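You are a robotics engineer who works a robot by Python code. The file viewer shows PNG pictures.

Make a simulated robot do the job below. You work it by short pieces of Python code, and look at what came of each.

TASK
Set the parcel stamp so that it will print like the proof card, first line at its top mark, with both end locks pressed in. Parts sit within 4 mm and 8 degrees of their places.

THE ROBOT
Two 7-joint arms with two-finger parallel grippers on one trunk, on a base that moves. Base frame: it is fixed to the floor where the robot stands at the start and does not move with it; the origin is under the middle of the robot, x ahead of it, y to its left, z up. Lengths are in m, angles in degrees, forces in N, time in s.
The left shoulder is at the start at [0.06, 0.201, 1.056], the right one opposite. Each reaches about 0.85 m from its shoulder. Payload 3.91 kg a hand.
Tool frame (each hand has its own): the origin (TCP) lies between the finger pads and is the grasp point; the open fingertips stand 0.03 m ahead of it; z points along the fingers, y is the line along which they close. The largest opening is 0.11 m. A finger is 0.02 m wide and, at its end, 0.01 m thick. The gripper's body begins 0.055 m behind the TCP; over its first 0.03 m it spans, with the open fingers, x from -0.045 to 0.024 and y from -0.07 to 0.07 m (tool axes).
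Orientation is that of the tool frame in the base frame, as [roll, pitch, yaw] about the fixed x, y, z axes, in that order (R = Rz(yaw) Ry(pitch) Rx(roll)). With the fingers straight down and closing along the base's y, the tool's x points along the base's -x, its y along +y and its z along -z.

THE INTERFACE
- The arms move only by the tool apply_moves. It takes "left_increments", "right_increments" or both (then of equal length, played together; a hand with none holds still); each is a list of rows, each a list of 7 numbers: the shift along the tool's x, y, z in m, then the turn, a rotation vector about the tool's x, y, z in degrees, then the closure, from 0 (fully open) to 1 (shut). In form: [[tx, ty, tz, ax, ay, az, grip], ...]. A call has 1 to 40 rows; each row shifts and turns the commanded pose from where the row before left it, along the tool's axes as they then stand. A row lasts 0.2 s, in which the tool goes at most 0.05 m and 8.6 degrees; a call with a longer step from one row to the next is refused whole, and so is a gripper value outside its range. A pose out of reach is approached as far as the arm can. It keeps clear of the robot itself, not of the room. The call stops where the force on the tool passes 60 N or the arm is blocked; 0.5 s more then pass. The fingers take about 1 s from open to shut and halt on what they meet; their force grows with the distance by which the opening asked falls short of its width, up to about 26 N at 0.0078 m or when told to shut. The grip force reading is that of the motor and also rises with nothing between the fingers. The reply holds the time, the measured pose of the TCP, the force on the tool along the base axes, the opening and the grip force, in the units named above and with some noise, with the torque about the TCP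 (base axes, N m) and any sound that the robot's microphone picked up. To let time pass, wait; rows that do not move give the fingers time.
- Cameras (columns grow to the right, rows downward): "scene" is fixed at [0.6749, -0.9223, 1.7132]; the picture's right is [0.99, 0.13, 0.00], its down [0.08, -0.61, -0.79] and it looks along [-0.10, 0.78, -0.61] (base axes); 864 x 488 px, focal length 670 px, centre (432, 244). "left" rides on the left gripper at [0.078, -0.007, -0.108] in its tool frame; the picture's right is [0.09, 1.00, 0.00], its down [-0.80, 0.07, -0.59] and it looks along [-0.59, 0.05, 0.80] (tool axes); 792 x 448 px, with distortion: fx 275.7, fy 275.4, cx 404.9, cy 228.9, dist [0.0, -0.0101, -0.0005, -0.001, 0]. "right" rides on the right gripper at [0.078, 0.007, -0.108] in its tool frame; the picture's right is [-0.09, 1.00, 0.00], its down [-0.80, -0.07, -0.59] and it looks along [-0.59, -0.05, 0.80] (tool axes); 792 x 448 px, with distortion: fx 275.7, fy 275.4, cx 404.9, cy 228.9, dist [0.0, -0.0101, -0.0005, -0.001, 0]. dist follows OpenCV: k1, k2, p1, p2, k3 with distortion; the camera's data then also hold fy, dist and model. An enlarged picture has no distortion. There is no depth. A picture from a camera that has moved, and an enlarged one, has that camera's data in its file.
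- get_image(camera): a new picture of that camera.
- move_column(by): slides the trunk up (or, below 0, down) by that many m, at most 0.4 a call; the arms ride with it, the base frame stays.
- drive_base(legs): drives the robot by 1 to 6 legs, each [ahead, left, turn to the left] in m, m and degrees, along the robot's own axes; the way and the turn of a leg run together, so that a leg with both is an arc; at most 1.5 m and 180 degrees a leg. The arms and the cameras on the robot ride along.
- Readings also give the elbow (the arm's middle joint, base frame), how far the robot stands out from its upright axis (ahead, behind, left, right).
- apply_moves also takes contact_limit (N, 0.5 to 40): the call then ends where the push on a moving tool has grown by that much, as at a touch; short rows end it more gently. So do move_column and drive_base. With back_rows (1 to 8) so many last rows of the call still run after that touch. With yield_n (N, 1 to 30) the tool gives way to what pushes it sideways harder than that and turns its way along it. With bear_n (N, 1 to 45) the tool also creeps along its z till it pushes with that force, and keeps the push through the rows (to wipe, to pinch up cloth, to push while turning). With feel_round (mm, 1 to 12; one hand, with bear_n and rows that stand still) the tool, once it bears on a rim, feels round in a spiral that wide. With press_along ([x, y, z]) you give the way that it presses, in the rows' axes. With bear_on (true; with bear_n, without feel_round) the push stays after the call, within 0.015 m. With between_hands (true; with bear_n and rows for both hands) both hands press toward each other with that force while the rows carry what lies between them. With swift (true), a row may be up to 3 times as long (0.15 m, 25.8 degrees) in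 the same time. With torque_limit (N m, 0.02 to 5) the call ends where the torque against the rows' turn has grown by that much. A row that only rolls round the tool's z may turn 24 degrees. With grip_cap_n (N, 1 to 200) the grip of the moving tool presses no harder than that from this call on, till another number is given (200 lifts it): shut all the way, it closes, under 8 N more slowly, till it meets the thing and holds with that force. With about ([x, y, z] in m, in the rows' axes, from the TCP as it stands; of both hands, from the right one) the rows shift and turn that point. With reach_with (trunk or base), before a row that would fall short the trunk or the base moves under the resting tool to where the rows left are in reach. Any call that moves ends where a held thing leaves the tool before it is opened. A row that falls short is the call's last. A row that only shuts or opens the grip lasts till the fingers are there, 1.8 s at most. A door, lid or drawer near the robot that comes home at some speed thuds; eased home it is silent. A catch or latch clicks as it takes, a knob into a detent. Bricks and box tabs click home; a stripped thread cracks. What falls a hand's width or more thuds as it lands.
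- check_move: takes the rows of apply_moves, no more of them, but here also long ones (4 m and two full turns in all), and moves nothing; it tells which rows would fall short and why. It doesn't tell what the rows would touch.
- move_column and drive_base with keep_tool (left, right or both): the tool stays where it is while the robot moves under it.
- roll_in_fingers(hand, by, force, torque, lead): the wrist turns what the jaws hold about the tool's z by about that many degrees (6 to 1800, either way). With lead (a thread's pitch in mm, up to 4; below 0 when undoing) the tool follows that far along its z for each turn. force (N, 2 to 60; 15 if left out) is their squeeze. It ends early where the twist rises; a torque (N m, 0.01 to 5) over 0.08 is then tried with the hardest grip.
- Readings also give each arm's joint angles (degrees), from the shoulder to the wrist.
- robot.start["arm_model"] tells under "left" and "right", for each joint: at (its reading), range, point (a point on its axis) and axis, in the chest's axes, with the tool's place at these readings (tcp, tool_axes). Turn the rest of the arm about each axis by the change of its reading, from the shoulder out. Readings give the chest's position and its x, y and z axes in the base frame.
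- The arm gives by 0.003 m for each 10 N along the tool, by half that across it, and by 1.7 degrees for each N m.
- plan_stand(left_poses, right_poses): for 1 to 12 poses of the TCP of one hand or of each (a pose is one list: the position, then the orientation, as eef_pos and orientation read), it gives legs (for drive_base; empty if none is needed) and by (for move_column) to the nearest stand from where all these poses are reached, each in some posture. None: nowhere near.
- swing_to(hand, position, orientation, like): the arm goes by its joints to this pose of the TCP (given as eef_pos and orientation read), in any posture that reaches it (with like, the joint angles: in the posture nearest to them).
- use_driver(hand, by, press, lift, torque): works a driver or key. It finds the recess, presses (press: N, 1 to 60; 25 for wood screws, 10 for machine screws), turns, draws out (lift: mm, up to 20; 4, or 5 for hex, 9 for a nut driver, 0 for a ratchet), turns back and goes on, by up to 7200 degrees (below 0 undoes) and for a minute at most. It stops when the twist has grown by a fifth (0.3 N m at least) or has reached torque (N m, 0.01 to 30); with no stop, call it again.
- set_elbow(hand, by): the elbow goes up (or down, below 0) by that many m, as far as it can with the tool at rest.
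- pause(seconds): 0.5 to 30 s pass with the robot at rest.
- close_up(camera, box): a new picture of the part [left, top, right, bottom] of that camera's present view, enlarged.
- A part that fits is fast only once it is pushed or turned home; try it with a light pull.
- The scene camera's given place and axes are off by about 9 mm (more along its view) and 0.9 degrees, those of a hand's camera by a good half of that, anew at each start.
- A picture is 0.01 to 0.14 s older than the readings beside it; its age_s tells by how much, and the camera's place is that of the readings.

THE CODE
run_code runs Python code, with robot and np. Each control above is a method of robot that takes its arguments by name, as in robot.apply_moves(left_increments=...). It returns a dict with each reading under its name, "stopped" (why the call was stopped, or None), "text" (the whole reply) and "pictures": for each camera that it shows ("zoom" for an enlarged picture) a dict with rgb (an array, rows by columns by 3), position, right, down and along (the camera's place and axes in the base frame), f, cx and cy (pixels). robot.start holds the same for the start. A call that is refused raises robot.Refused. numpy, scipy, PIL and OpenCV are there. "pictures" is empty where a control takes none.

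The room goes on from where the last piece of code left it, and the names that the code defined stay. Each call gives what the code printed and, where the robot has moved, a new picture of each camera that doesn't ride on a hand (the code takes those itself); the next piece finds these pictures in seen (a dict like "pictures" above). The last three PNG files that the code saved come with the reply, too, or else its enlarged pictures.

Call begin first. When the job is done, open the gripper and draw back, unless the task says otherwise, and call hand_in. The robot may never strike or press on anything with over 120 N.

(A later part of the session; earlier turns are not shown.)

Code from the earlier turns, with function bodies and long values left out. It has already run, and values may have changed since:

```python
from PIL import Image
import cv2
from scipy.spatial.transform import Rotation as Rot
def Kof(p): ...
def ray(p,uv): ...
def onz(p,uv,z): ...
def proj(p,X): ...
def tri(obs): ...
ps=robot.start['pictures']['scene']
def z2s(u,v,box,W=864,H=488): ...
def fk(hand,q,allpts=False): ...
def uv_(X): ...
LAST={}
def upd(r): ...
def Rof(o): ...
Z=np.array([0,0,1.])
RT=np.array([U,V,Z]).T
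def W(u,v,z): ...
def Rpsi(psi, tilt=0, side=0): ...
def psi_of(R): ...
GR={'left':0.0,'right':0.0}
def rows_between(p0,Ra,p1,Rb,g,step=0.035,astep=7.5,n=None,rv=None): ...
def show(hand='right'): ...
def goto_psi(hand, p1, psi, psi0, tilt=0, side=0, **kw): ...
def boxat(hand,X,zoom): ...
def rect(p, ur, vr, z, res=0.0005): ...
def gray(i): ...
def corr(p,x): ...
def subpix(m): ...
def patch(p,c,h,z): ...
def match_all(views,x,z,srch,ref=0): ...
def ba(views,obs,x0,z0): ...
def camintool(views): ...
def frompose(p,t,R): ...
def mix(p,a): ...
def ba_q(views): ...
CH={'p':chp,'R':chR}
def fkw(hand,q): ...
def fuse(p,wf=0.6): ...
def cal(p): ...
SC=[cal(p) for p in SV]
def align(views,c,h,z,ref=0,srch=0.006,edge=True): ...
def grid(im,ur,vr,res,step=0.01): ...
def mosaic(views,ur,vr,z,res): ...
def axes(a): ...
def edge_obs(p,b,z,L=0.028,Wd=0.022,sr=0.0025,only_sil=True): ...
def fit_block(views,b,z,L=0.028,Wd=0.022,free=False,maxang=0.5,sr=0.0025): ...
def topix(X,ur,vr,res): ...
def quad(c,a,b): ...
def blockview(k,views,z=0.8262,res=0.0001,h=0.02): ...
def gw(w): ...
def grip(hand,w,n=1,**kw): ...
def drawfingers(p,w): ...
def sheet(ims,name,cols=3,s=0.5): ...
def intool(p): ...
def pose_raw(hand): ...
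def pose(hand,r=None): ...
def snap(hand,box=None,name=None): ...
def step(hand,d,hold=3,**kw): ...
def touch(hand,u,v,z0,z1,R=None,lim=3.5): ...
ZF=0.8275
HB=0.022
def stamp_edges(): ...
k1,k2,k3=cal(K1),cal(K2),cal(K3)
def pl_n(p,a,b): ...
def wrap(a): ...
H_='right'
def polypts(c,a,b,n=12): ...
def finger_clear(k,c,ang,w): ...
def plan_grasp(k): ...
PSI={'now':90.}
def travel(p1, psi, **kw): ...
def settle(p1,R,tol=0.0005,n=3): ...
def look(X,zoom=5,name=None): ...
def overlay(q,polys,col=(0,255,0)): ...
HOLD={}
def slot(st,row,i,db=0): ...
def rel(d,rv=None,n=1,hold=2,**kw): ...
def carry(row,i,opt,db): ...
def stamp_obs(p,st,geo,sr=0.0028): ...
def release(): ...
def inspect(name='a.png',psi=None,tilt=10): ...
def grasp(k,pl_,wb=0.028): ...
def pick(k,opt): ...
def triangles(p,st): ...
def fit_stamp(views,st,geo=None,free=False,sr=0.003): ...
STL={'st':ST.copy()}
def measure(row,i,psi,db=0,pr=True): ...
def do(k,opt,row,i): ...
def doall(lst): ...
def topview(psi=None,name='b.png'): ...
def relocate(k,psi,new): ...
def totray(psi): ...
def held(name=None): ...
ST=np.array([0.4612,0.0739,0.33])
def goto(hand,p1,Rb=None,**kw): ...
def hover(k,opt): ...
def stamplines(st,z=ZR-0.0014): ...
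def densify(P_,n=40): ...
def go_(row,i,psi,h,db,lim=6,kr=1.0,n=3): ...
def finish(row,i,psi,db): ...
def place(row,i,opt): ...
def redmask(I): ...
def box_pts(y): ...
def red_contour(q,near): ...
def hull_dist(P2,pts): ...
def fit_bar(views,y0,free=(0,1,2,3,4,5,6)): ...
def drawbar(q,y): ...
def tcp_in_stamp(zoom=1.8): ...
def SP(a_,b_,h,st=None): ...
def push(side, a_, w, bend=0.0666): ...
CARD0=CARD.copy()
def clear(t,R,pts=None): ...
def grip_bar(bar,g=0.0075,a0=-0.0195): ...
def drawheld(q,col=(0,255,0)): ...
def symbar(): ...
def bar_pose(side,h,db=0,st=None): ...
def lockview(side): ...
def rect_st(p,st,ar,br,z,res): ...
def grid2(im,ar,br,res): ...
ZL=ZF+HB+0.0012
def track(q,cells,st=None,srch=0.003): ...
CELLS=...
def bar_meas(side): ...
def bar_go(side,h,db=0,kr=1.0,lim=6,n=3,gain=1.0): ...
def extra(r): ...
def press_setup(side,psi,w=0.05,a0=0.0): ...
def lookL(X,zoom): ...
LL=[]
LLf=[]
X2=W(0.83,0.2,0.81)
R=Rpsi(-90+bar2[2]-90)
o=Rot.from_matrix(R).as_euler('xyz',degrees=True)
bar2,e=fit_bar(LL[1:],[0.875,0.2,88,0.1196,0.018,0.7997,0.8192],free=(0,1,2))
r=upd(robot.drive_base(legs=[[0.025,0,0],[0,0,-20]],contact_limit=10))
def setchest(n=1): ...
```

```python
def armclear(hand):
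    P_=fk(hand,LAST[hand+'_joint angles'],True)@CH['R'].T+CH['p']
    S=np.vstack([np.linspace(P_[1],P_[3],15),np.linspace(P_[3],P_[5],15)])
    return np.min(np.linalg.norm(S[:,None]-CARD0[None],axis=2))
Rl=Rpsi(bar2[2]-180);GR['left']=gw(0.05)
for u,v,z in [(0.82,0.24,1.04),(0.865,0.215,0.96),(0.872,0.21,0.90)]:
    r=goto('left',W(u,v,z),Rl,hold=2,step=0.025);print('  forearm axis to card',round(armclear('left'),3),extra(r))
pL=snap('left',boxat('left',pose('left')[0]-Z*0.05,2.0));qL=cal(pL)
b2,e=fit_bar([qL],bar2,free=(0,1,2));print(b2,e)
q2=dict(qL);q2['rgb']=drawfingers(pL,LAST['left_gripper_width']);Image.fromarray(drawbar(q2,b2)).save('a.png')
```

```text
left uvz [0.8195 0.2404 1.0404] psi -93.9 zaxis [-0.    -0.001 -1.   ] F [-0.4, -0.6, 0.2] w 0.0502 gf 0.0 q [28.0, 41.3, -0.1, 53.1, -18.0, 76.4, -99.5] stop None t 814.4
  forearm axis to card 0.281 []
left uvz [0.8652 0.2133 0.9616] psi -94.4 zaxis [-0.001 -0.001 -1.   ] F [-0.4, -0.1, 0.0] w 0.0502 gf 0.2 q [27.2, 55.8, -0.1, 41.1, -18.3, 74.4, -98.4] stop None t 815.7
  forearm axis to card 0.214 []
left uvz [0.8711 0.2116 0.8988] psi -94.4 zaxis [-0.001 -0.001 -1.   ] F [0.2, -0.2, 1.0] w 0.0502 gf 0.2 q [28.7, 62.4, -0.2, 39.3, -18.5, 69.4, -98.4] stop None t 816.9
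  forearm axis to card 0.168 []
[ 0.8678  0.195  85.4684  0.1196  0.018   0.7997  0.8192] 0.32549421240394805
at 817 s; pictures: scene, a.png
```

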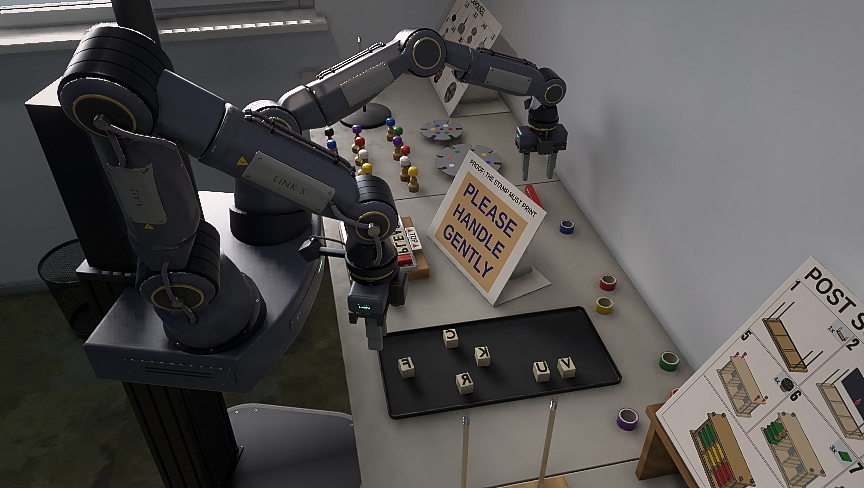

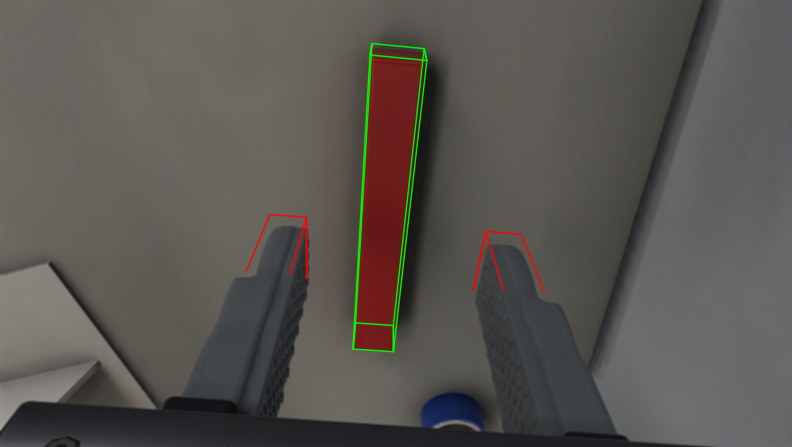

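```python
up,lf=axes(b2[2]);c2=W(b2[0],b2[1],0)+up*0.004;Rl=Rpsi(b2[2]-180);GR['left']=gw(0.04)
goto('left',c2+Z*0.862,Rl,step=0.01,hold=1,contact_limit=6)
r=goto('left',c2+Z*0.838,Rl,step=0.004,contact_limit=5)
if not r['stopped']:
    grip('left',0.010,3);show('left');tgl,Rgl=pose('left');print(armclear('left'))
    goto('left',tgl+Z*0.05,Rl,step=0.012,hold=1)
    goto('left',W(0.83,0.27,1.0),Rl,step=0.025,quiet=True)
    r=goto('left',W(0.72,0.30,1.10),Rl,step=0.025,hold=2);print(extra(r))
    snap('left',boxat('left',pose('left')[0]-Z*0.03,1.6),'a.png')
```

```text
left uvz [0.8685 0.1985 0.8613] psi -94.4 zaxis [ 0.007  0.005 -1.   ] F [0.2, -0.3, -0.5] w 0.04 gf 0.0 q [28.4, 65.0, -0.7, 41.6, -19.0, 64.3, -96.5] stop None t 818.9
left uvz [0.8688 0.1988 0.8381] psi -94.4 zaxis [-0.007 -0.002 -1.   ] F [-0.7, -0.7, 0.1] w 0.04 gf 0.0 q [29.2, 68.3, -0.5, 39.0, -18.8, 64.2, -97.1] stop None t 820.8
left uvz [0.8692 0.1991 0.8383] psi -94.4 zaxis [-0.008 -0.002 -1.   ] F [-0.6, 0.7, -0.2] w 0.0172 gf 18.0 q [29.2, 68.4, -0.5, 38.7, -18.8, 64.4, -97.2] stop None t 821.9
0.12333583693565997
left uvz [0.8687 0.1984 0.8881] psi -94.8 zaxis [ 0.001  0.004 -1.   ] F [0.4, 0.3, -0.4] w 0.0172 gf 17.6 q [27.7, 62.5, -0.5, 41.9, -19.0, 66.9, -96.9] stop None t 823.3
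left uvz [0.72   0.2991 1.0968] psi -94.4 zaxis [-0.003  0.007 -1.   ] F [0.5, -0.7, -0.8] w 0.0172 gf 18.3 q [35.2, 22.2, 0.2, 72.1, -17.4, 74.6, -106.7] stop None t 826.8
[]
at 827 s; pictures: scene, a.png
```

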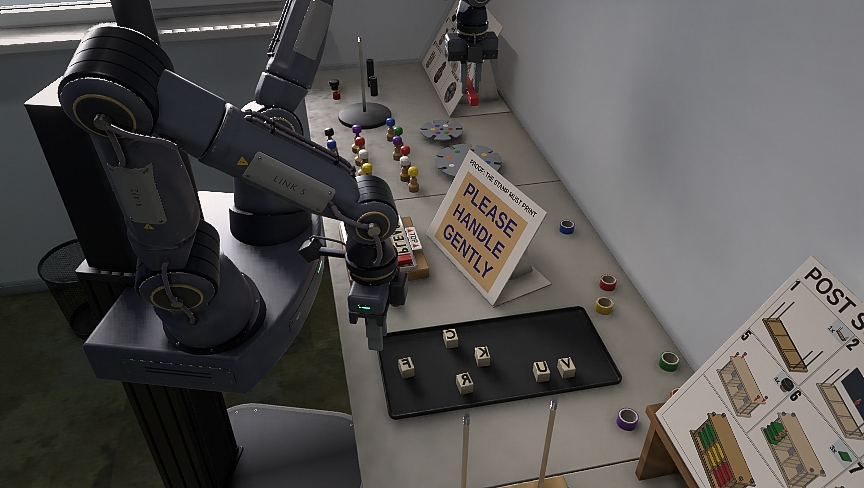

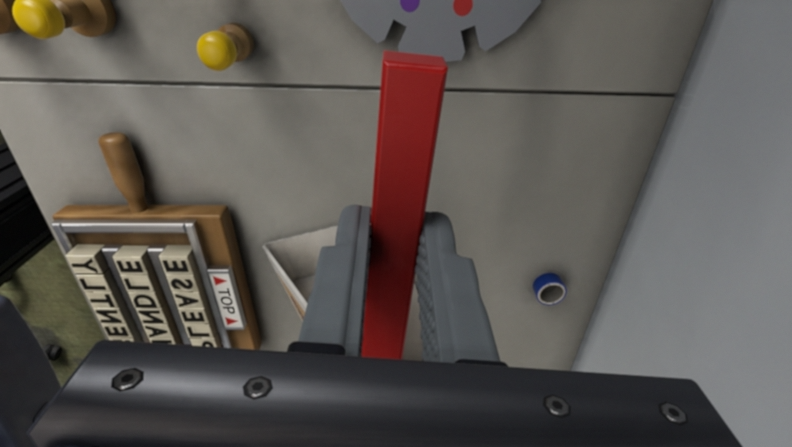

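```python
goto('left',W(0.66,0.14,1.13),Rpsi(-70),step=0.03,quiet=True)
r=upd(robot.drive_base(legs=[[0,0,20],[-0.025,0,0]],contact_limit=10));print(r['stopped'],r['robot x, y, heading'])
CP=[]
r=upd(robot.move_column(by=-0.06));print(r['stopped'],r['chest position'],r['chest axes'],r['robot x, y, heading'])
upd(robot.pause(seconds=0.5));setchest();show('left');show('right')
for h in('left','right'): print(RT.T@(pose_raw(h)[0]-fkw(h,LAST[h+'_joint angles'])[0])*1000)
```

```text
None [0.1353, -0.0243, 19.1]
None [0.1345, -0.0246, 1.056] [[0.9452, 0.3264, -0.0013], [-0.3264, 0.9452, -0.0003], [0.0011, 0.0007, 1.0]] [0.1356, -0.0242, 19.1]
left uvz [0.5336 0.3022 1.072 ] psi -50.7 zaxis [ 0.007 -0.001 -1.   ] F [-0.5, 0.0, -0.6] w 0.0172 gf 18.0 q [15.9, 10.0, 3.3, 92.5, -20.8, 73.6, -58.3] stop None t 834.2
right uvz [ 0.4675 -0.2825  0.979 ] psi -0.5 zaxis [ 0.001  0.004 -1.   ] F [-1.1, 0.0, -0.2] w 0.0201 gf 0.0 q [-16.1, 9.7, -11.2, 122.0, -22.7, 52.4, 20.1] stop None t 834.2
[ 1.4166 -0.496  -0.8315]
[-0.1909 -0.4651 -0.6934]
at 834 s; pictures: scene
```

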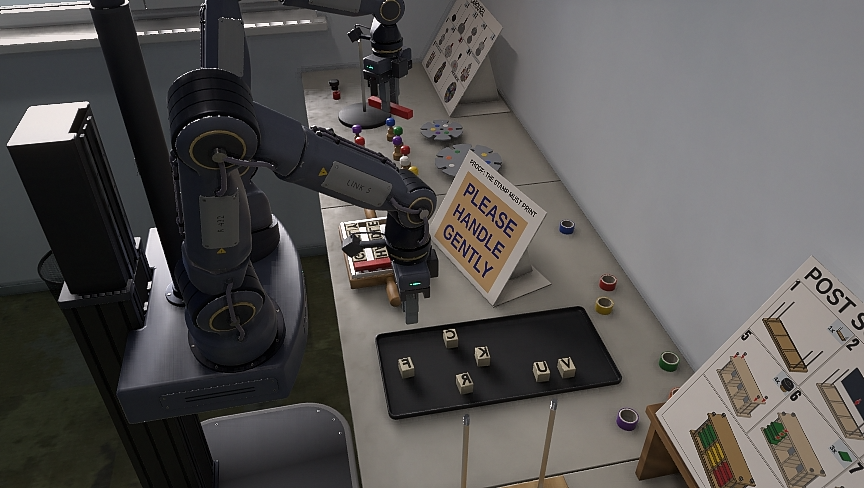

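```python
LOG=[]
def upd(r):
    for k,v in r.items():
        if k not in('pictures','text'): LAST[k]=v
    if 'chest position' in r: LOG.append({k:r[k] for k in('chest position','chest axes','right_eef_pos','right_orientation','right_joint angles')})
    return r
CH['p']=np.array([0.1363,-0.0243,1.0559])
goto('right',W(0.42,-0.41,1.08),Rpsi(0),quiet=True)
goto('left',W(0.48,0.15,1.02),Rpsi(0),quiet=True)
r=goto('left',W(0.49,-0.08,0.95),Rpsi(0.3));print(extra(r))
r=goto('left',W(0.50,-0.142,0.90),Rpsi(0.3),step=0.02,hold=1)
r=goto('left',W(0.50,-0.142,0.848),Rpsi(0.3),step=0.012,hold=1,contact_limit=6)
if not r['stopped']:
    r=goto('left',W(0.50,-0.142,0.834),Rpsi(0.3),step=0.0015,contact_limit=4)
    grip('left',0.034,2);goto('left',W(0.50,-0.142,0.90),step=0.02,hold=1)
    snap('left',boxat('left',W(0.5,-0.142,0.81),1.6),'a.png')
    goto('left',W(0.47,0.05,1.03),Rpsi(0),quiet=True);GR['left']=0.0;goto('left',W(0.40,0.42,1.15),Rpsi(0))
```

```text
left uvz [ 0.4927 -0.0822  0.9498] psi 0.2 zaxis [-0.001 -0.001 -1.   ] F [0.0, 0.7, -0.5] w 0.0172 gf 18.0 q [-27.2, 38.1, 12.9, 105.7, -29.5, 53.9, 59.7] stop None t 840.8
[]
left uvz [ 0.4993 -0.1403  0.8998] psi 0.7 zaxis [ 0.004  0.002 -1.   ] F [-0.1, -0.2, -0.6] w 0.0172 gf 17.8 q [-32.2, 50.4, 11.7, 98.9, -32.6, 49.9, 66.7] stop None t 842.3
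left uvz [ 0.4999 -0.1432  0.8476] psi 0.3 zaxis [ 0. -0. -1.] F [-0.2, 0.2, -0.7] w 0.0172 gf 17.8 q [-32.4, 57.0, 8.8, 99.0, -35.1, 42.9, 68.2] stop None t 844.8
STOPPED stopped in row 10 (left hand): the force on the tool changed by as much as was asked; the commanded pose now lies on the row's line, as far along as the tool got
left uvz [ 0.5    -0.1415  0.8376] psi 0.4 zaxis [ 0.001  0.    -1.   ] F [0.1, -0.1, 0.2] w 0.0172 gf 17.9 q [-32.4, 58.2, 8.0, 99.1, -35.6, 41.5, 68.5] stop stopped in row 10 (left hand): the force on the tool changed by as much as was asked; the commanded pose now lies on the row's line, as far along as the tool got t 847.5
left uvz [ 0.4991 -0.1412  0.8996] psi 0.3 zaxis [ 0.     0.001 -1.   ] F [0.3, 0.3, 0.6] w 0.0341 gf 0.0 q [-32.7, 50.6, 11.0, 98.6, -31.6, 49.7, 65.6] stop None t 849.8
left uvz [0.4009 0.4208 1.1524] psi 0.1 zaxis [-0.005  0.002 -1.   ] F [0.5, -0.3, 0.7] w 0.11 gf 0.2 q [12.2, -5.7, -21.6, 87.1, -18.9, 87.0, -34.6] stop None t 855.1
at 855 s; pictures: scene, a.png
```

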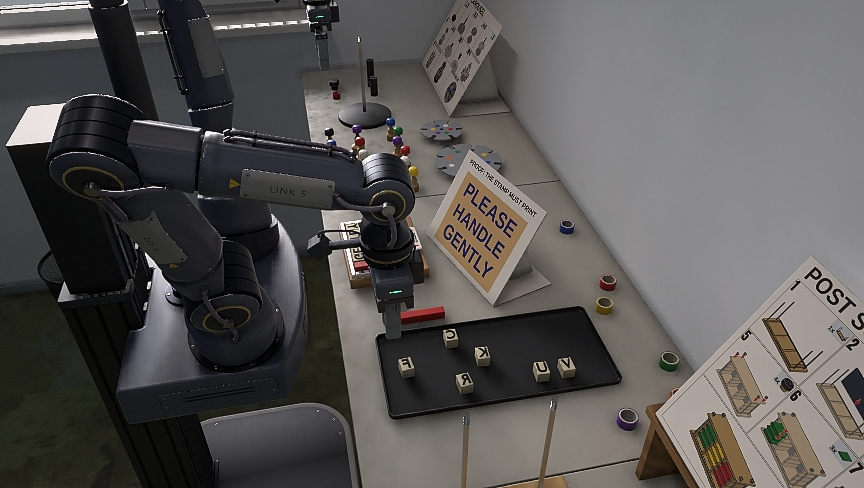

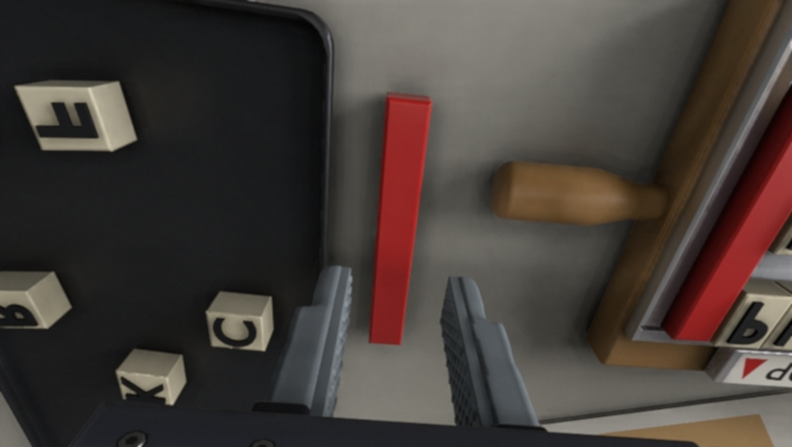

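```python
CH['R']=Rot.from_matrix([np.array(l['chest axes']).T for l in LOG]).mean().as_matrix();CH['p']=np.mean([l['chest position'] for l in LOG],0);print(CH['p'],np.degrees(np.arctan2(CH['R'][1,0],CH['R'][0,0])))
LOG.clear()
goto(H_,W(0.47,-0.2,1.02),Rpsi(0),quiet=True);PSI['now']=0;GR[H_]=0.0
goto(H_,W(0.47,-0.02,0.98),Rpsi(0),quiet=True)
q,st=inspect(psi=0,tilt=18);qTop,stTop=q,st
ur=(0.385,0.545);vr=(-0.04,0.185);Image.fromarray(grid(rect(q,ur,vr,ZF+HB,0.0002),ur,vr,0.0002)).save('b.png')
barA=np.array([0.50,-0.142,0.3,0.1196,0.0178,0.7997,0.8192]);BV=[]
GR[H_]=gw(0.06);goto(H_,W(0.50,-0.142,0.94),Rpsi(0.3,15),quiet=True)
for tilt,du,z in((0,0.0,0.90),(30,0.02,0.92),(30,0.02,0.87)):
    goto(H_,W(0.50+du,-0.142,z),Rpsi(0.3,tilt),hold=2,quiet=True);BV.append(look(W(0.49,-0.142,0.81),1.6))
barA,e=fit_bar(BV,barA,free=(0,1,2));print(barA,e)
sheet([drawbar(q,barA) for q in BV],'a.png',cols=2,s=0.7)
print('raw-fk',np.mean([RT.T@(np.array(l['right_eef_pos'])-fkw('right',l['right_joint angles'])[0]) for l in LOG],0)*1000,len(LOG))
```

```text
[ 0.1359 -0.0256  1.0562] 19.046937761727378
stamp [-0.08 -0.14 -0.23] 0.13 [ 4 22]
[ 0.5006 -0.1437 -0.1362  0.1196  0.0178  0.7997  0.8192] 0.6852866521248596
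raw-fk [-0.5256  0.8846  0.2593] 7
at 866 s; pictures: scene, b.png, a.png
```

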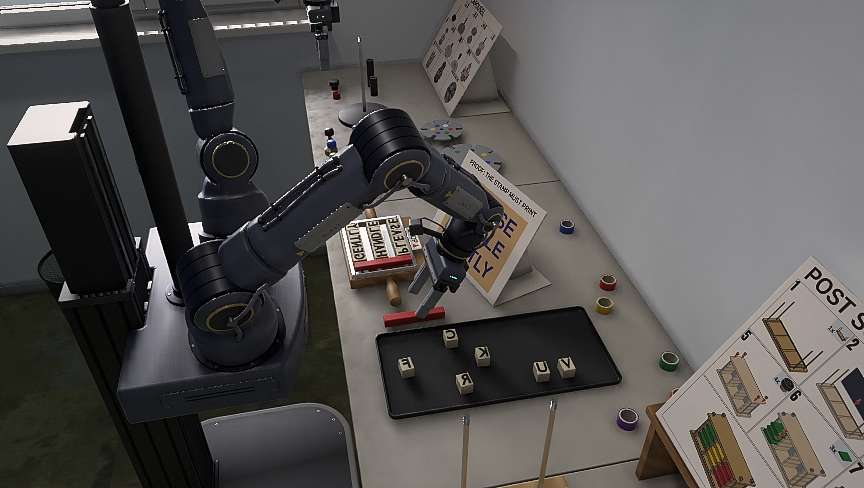

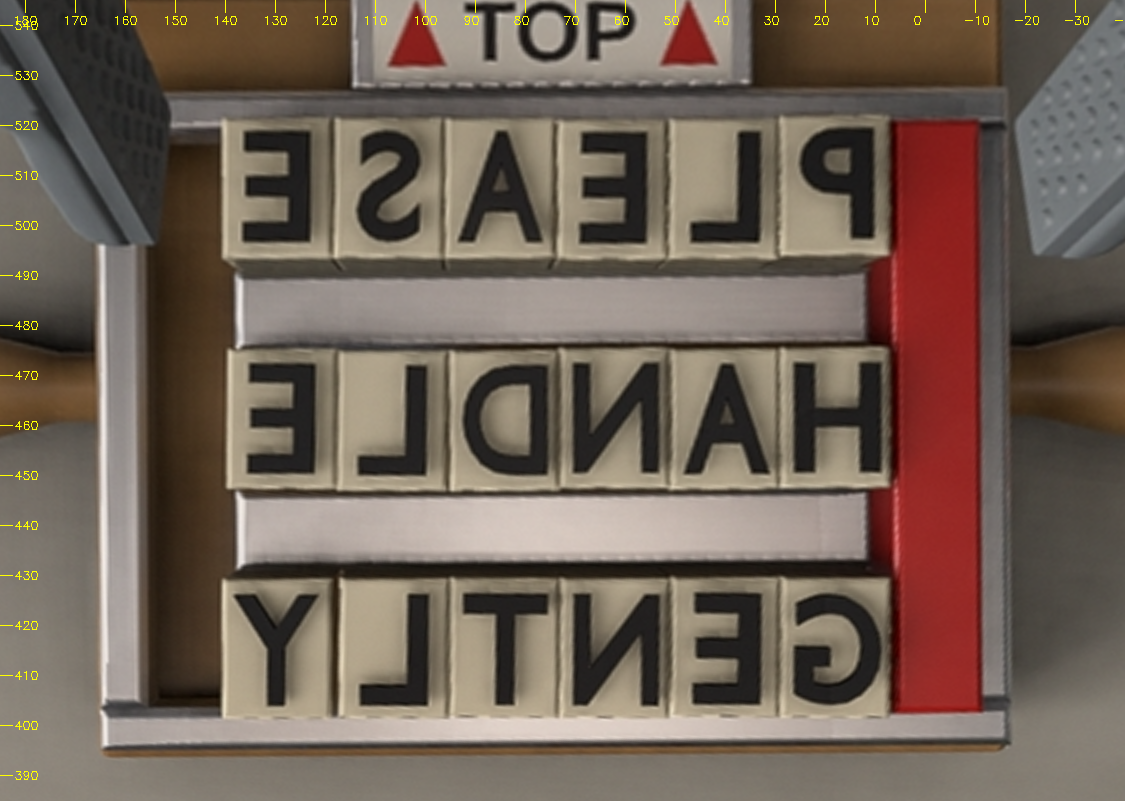

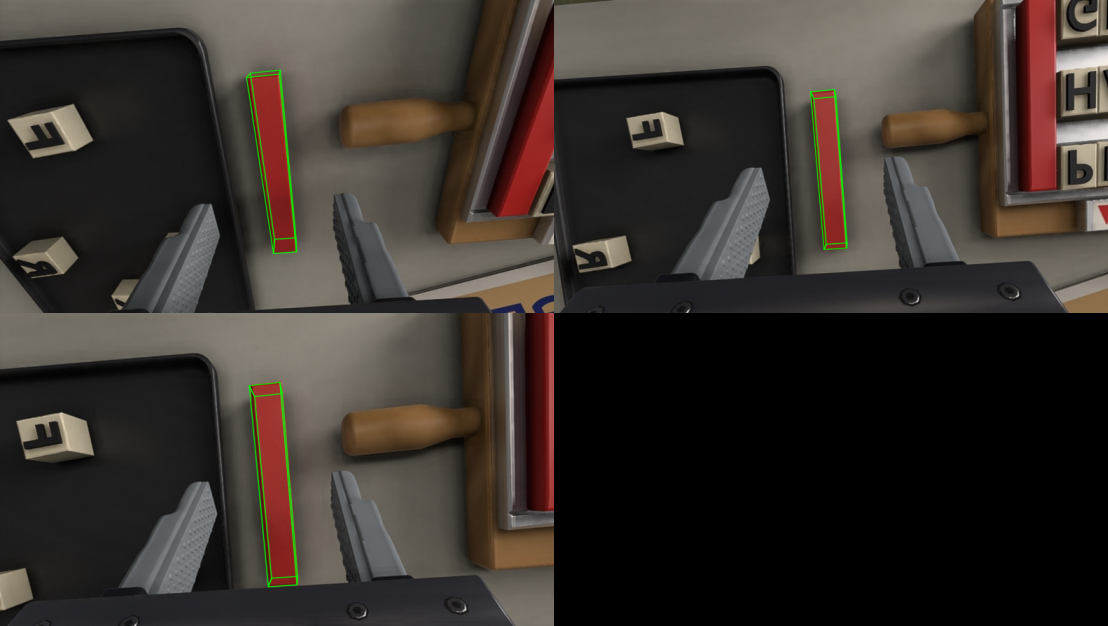

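```python
HH=0.00975
def symbar():
    P_=HOLD['bar'];c=P_.mean(0);c[1]=0;ax=P_[0]-P_[2]+P_[1]-P_[3];ax[1]=0;ax/=np.linalg.norm(ax)
    upv=np.cross(ax,[0,1,0]);upv*=np.sign(upv@(P_[4]-P_[0]));HOLD.update(bc=c,bax=ax,bup=upv)
    HOLD['bar']=np.array([x+upv*h for h in(-HH,HH) for x in quad(c,ax*0.0599,np.array([0,0.0091,0]))])
    print('bar centre in tool',c*1000,'slant',np.degrees(np.arctan2(-ax[2],-ax[0])))
def bar_pose(side,h,db=0,st=None):
    st=STL['st'] if st is None else st;a,b=axes(st[2])
    R=np.array([a,b,Z]).T@np.array([HOLD['bax'],[0,1,0],HOLD['bup']])
    return SP(0,side*(0.07675+db),h+HH,st)-R@HOLD['bc'],R
def bar_meas(side):
    q=look(SP(-0.02,side*0.06,0.015),2.0);st=track(q,CELLS[side]);STL['st']=st
    a,b=axes(st[2]);c=q['tcp']+q['Rt']@HOLD['bc'];ax=q['Rt']@HOLD['bax'];upv=q['Rt']@HOLD['bup'];o=SP(0,side*0.07685,0,st)
    e=[c+s*ax*0.06-upv*HH-o for s in(-1,1)];cb=c-upv*HH-o
    print('  bar a %.2f | b near %.2f far %.2f | h near %.1f far %.1f'%(cb@a*1000,e[0]@b*1000,e[1]@b*1000,e[0][2]*1000,e[1][2]*1000),'F',(RT.T@LAST[H_+'_force']).round(1),'T',(RT.T@LAST[H_+'_torque']).round(2))
    return q,st
q1,q2=grip_bar(barA,a0=-0.020);symbar()
STL['st']=ST.copy()
t,R=bar_pose(1,0.05);print(clear(t,R))
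p0,_=pose(H_);goto(H_,p0*[1,1,0]+Z*t[2],R,quiet=True);goto(H_,t,R,quiet=True)
t,R=bar_pose(1,0.029,0.0005);goto(H_,t,R,hold=2,step=0.008);print('arm to card',armclear('right'))
qa,qb,ims=lockview(1);sheet(ims,'a.png',cols=2,s=1)
ar=(-0.076,-0.040);br=(0.055,0.104)
s3,_,e,n,ob=fit_stamp([SC[0]],ST);s5,_,e,n,ob=fit_stamp([SC[5]],ST)
sheet([grid2(rect_st(p_,s_,ar,br,z_,0.00006),ar,br,0.00006) for p_,s_,z_ in[(qb,ST,0.836),(SC[0],s3,0.836),(qb,ST,ZF+HB-0.0005),(SC[5],s5,0.836)]],'b.png',cols=2,s=1)
```

```text
right uvz [ 0.4863 -0.1437  0.8427] psi -0.1 zaxis [-0.502  0.003 -0.865] F [0.2, -0.4, 1.3] w 0.0277 gf 0.1 q [-11.4, 54.2, 4.0, 97.4, -13.7, 63.8, 30.3] stop None t 869.1
right uvz [ 0.4881 -0.1433  0.8431] psi -0.1 zaxis [-0.498 -0.007 -0.867] F [0.2, -0.2, -0.1] w 0.0168 gf 24.9 q [-12.0, 54.3, 3.7, 97.2, -13.9, 63.9, 30.9] stop None t 870.8
[ 0.5012 -0.1438 -0.229   0.1196  0.0178  0.7997  0.8192] 1.1845480074506627
corner rel. bar top centre [-19.5   0.4  -7.2]
right uvz [ 0.4878 -0.1443  0.8719] psi -0.1 zaxis [-0.498 -0.007 -0.867] F [-0.5, 0.7, 0.1] w 0.0168 gf 24.2 q [-12.7, 50.4, 4.3, 97.6, -13.0, 67.5, 31.0] stop None t 872.1
bar centre in tool [-28.1848   0.      22.5605] slant 29.80118936453589
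0.126858409434435
right uvz [0.4498 0.1505 0.8982] psi 0.4 zaxis [-0.498 -0.002 -0.867] F [-0.6, 0.0, -0.1] w 0.0168 gf 24.2 q [-41.4, 74.3, 11.5, 60.8, -1.3, 79.5, 53.7] stop None t 876.6
arm to card 0.16499455166423846
at 877 s; pictures: scene, a.png, b.png
```

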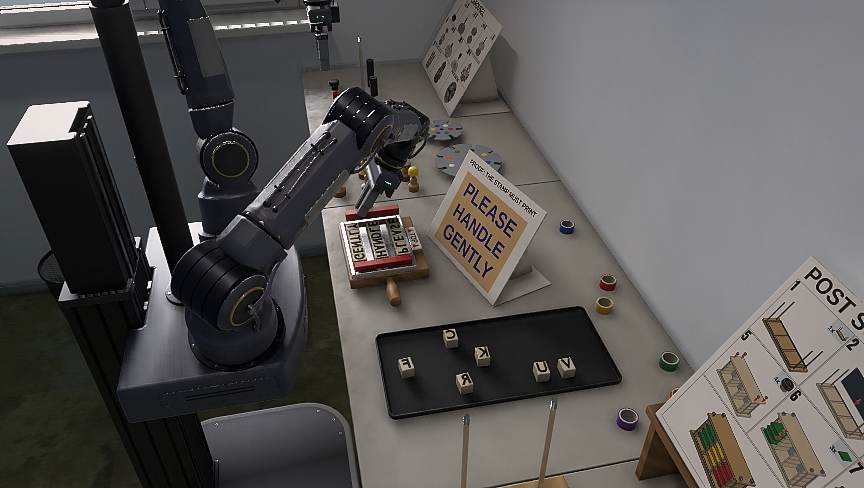

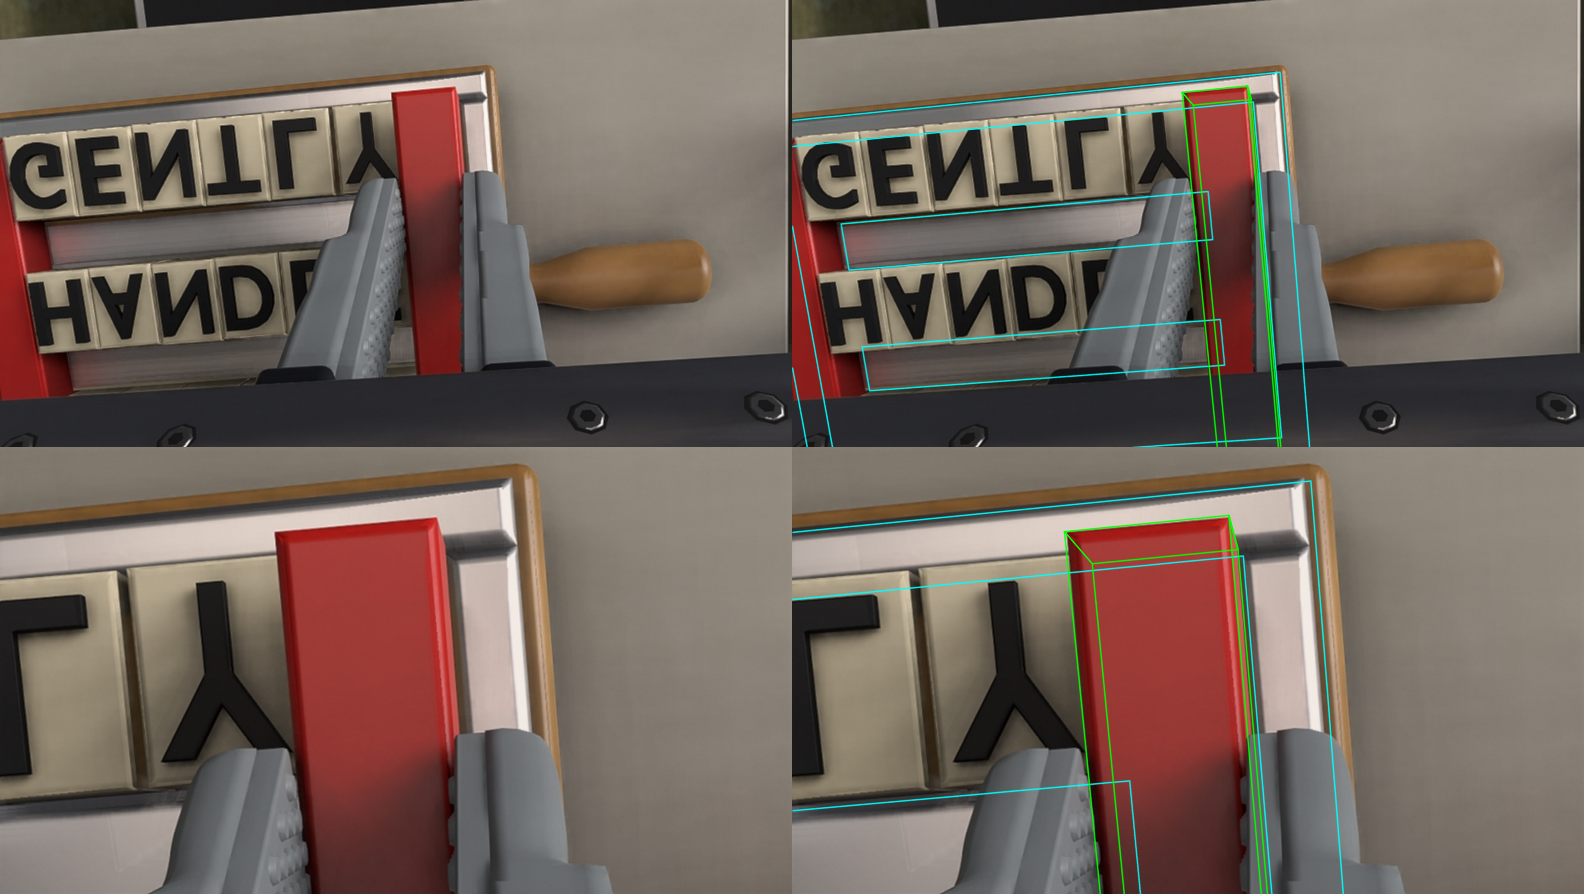

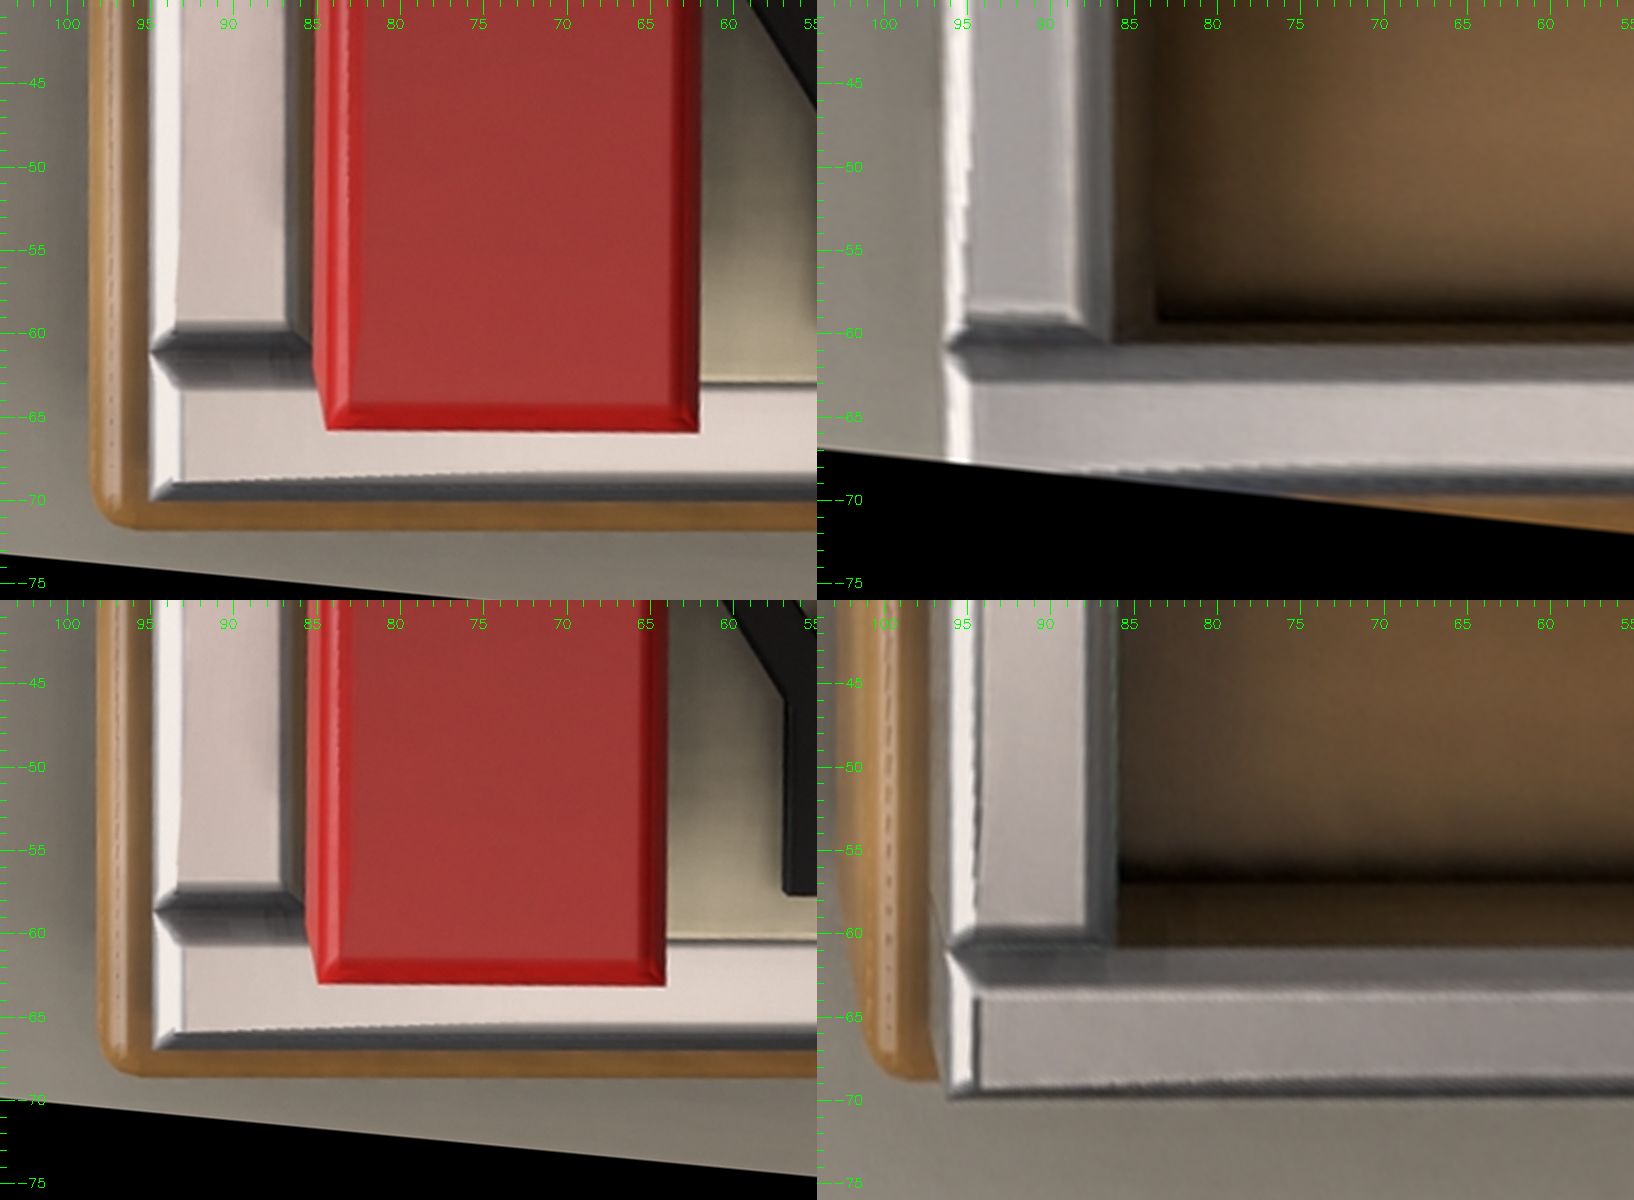

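```python
REF={'q':qa,'st':ST+np.array([-0.00035,-0.00135,0])};STL['st']=REF['st'].copy()
def track(q,cells,st=None,srch=0.003):
    st=(STL['st'] if st is None else st).copy();D=[]
    for a0,b0,ha,hb,z in [(-0.064,0.094,0.009,0.006,0.837),(-0.046,0.033,0.0115,0.009,ZL),(-0.046,0.011,0.0115,0.009,ZL)]:
        T=gray(rect_st(REF['q'],REF['st'],(a0-ha+1e-7,a0+ha),(b0-hb+1e-7,b0+hb),z,0.0002))
        I=gray(rect_st(q,st,(a0-ha-srch+1e-7,a0+ha+srch),(b0-hb-srch+1e-7,b0+hb+srch),z,0.0002))
        s=subpix(cv2.matchTemplate(I,T,cv2.TM_CCOEFF_NORMED))
        if s is not None and s[2]>0.75: D.append([srch-s[1]*0.0002,srch-s[0]*0.0002])
    D=np.array(D);print('  track',(D*1000).round(2).tolist());st[:2]+=D[:2].mean(0);return st
r=bar_go(1,0.0255,0.0005,gain=0.9)
if not r['stopped']: r=bar_go(1,0.0185,0.0004,gain=0.7,kr=0.7)
if not r['stopped']: r=bar_go(1,0.0135,0.0,gain=0.6,kr=0.6)
if not r['stopped']: r=bar_go(1,0.0112,0.0,gain=0.6,kr=0.5,n=2)
bar_meas(1)
qa,qb,ims=lockview(1);sheet(ims[1::2]+[snap('scene',[330,195,440,260])['rgb']],'a.png',cols=2,s=1)
```

```text
track [[-0.01, -0.0], [0.01, -0.01], [0.0, -0.0]]
  bar a 2.46 | b near 1.39 far 1.44 | h near 27.4 far 27.3 F [-0.6  0.2 -0.1] T [ 0.01 -0.    0.01]
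  track [[-0.04, -0.46], [0.05, -0.39], [0.05, -0.4]]
  bar a 0.10 | b near 0.30 far 0.49 | h near 25.8 far 25.6 F [ 1.   0.7 -1.2] T [0.   0.   0.03]
  track [[0.28, -0.01], [0.26, 0.29], [0.21, 0.39]]
  bar a -0.17 | b near 0.40 far 0.43 | h near 17.8 far 17.9 F [ 0.   0.1 -0.7] T [ 0.   -0.02  0.02]
  track [[0.22, 0.15], [0.22, 0.26], [0.24, 0.31]]
  bar a 0.37 | b near -0.48 far -0.39 | h near 14.9 far 15.1 F [-0.3 -0.1 -0.4] T [ 0.01  0.01 -0.02]
  track [[-1.29, -0.19], [-1.26, -0.05], [-1.21, 0.01]]
  bar a 0.50 | b near 0.47 far 0.68 | h near 10.4 far 10.6 F [-0.9 -0.2 -0.7] T [-0.02  0.03  0.01]
at 881 s; pictures: scene, a.png
```

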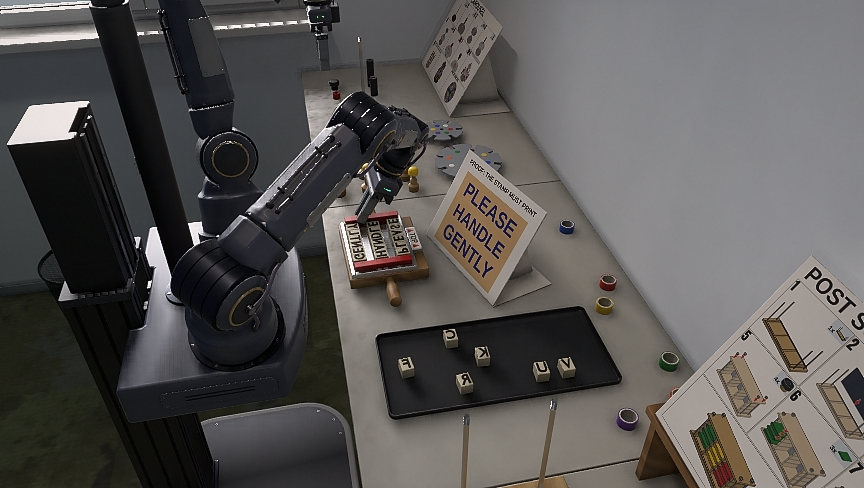

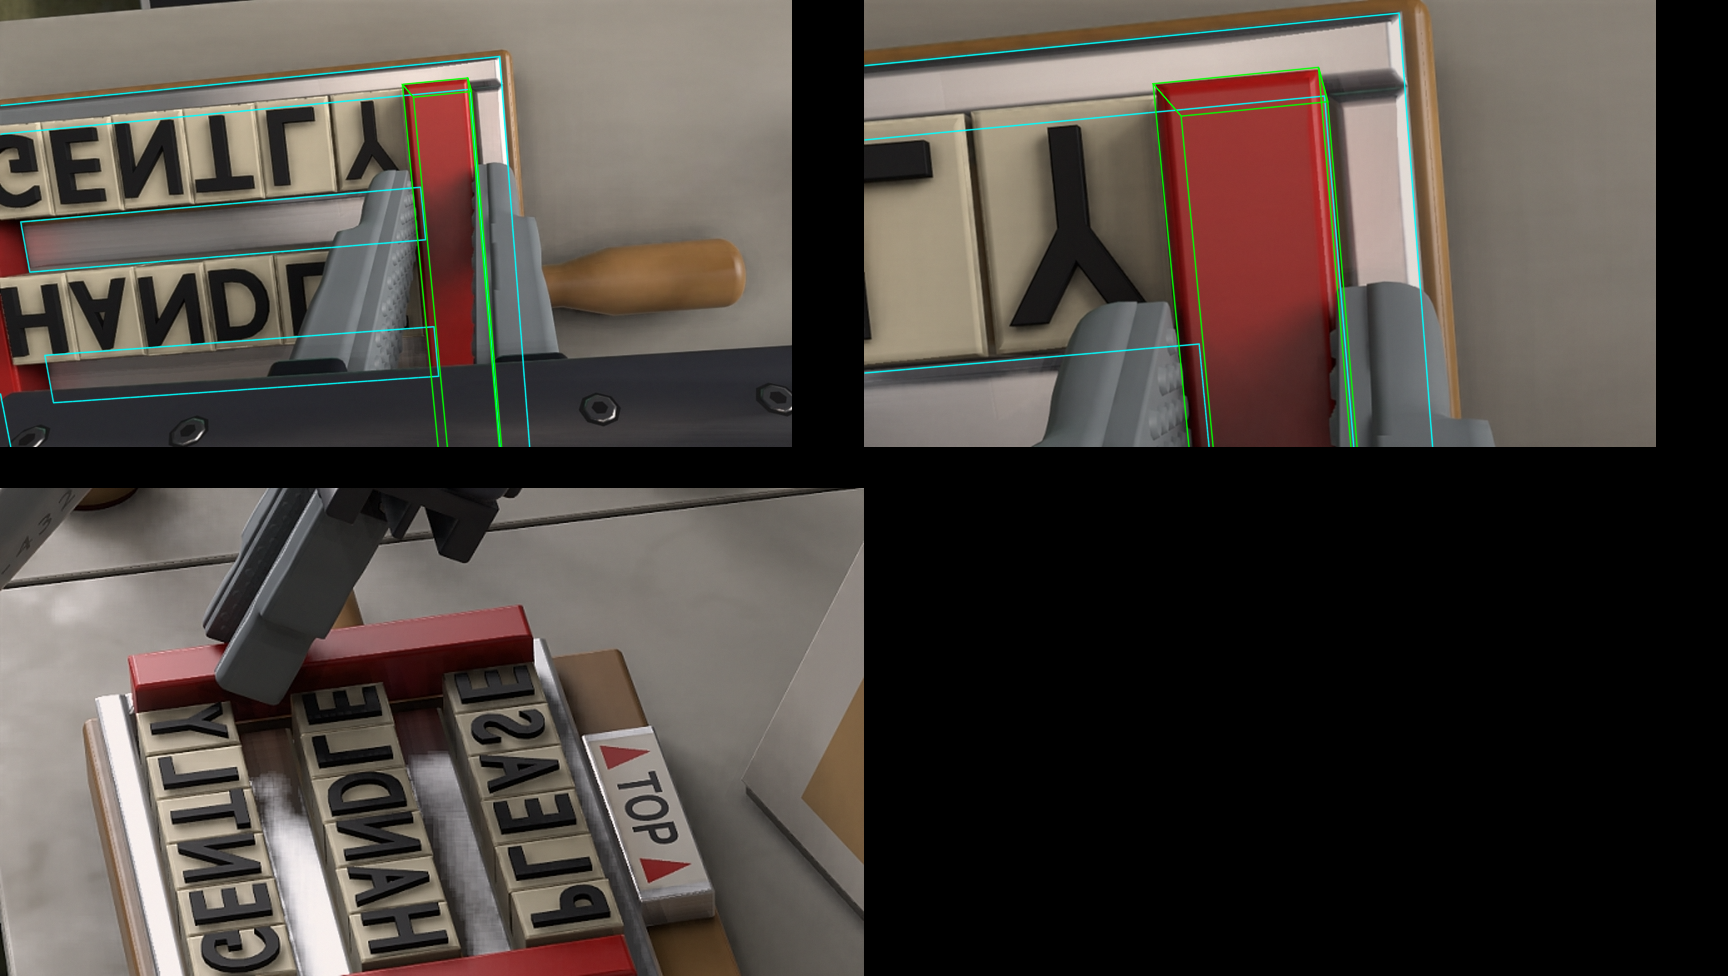

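```python
r=bar_go(1,0.008,-0.0001,gain=0.6,kr=0.3,n=2)
if not r['stopped']: r=bar_go(1,0.0048,-0.0001,gain=0.5,kr=0.0,n=3)
bar_meas(1);print(extra(r))
qa,qb,ims=lockview(1);sheet(ims[0::2]+[snap('scene',[330,195,440,260])['rgb']],'a.png',cols=2,s=1)
```

```text
track [[-0.03, -0.12], [0.01, 0.04], [0.04, 0.1]]
  bar a 0.51 | b near 0.51 far 0.72 | h near 10.4 far 10.6 F [-0.9 -0.2 -0.7] T [-0.02  0.03  0.01]
  track [[0.64, -0.09], [0.65, 0.13], [0.68, 0.2]]
  bar a -0.37 | b near 0.52 far 0.66 | h near 8.1 far 8.3 F [ 0.4 -0.1  0. ] T [0.01 0.02 0.  ]
  track [[0.02, -0.15], [-0.02, 0.16], [-0.02, 0.27]]
  bar a -0.75 | b near 0.17 far 0.35 | h near 4.9 far 5.3 F [ 1.1  1.5 -0.9] T [-0.03 -0.03  0.01]
[]
at 884 s; pictures: scene, a.png
```

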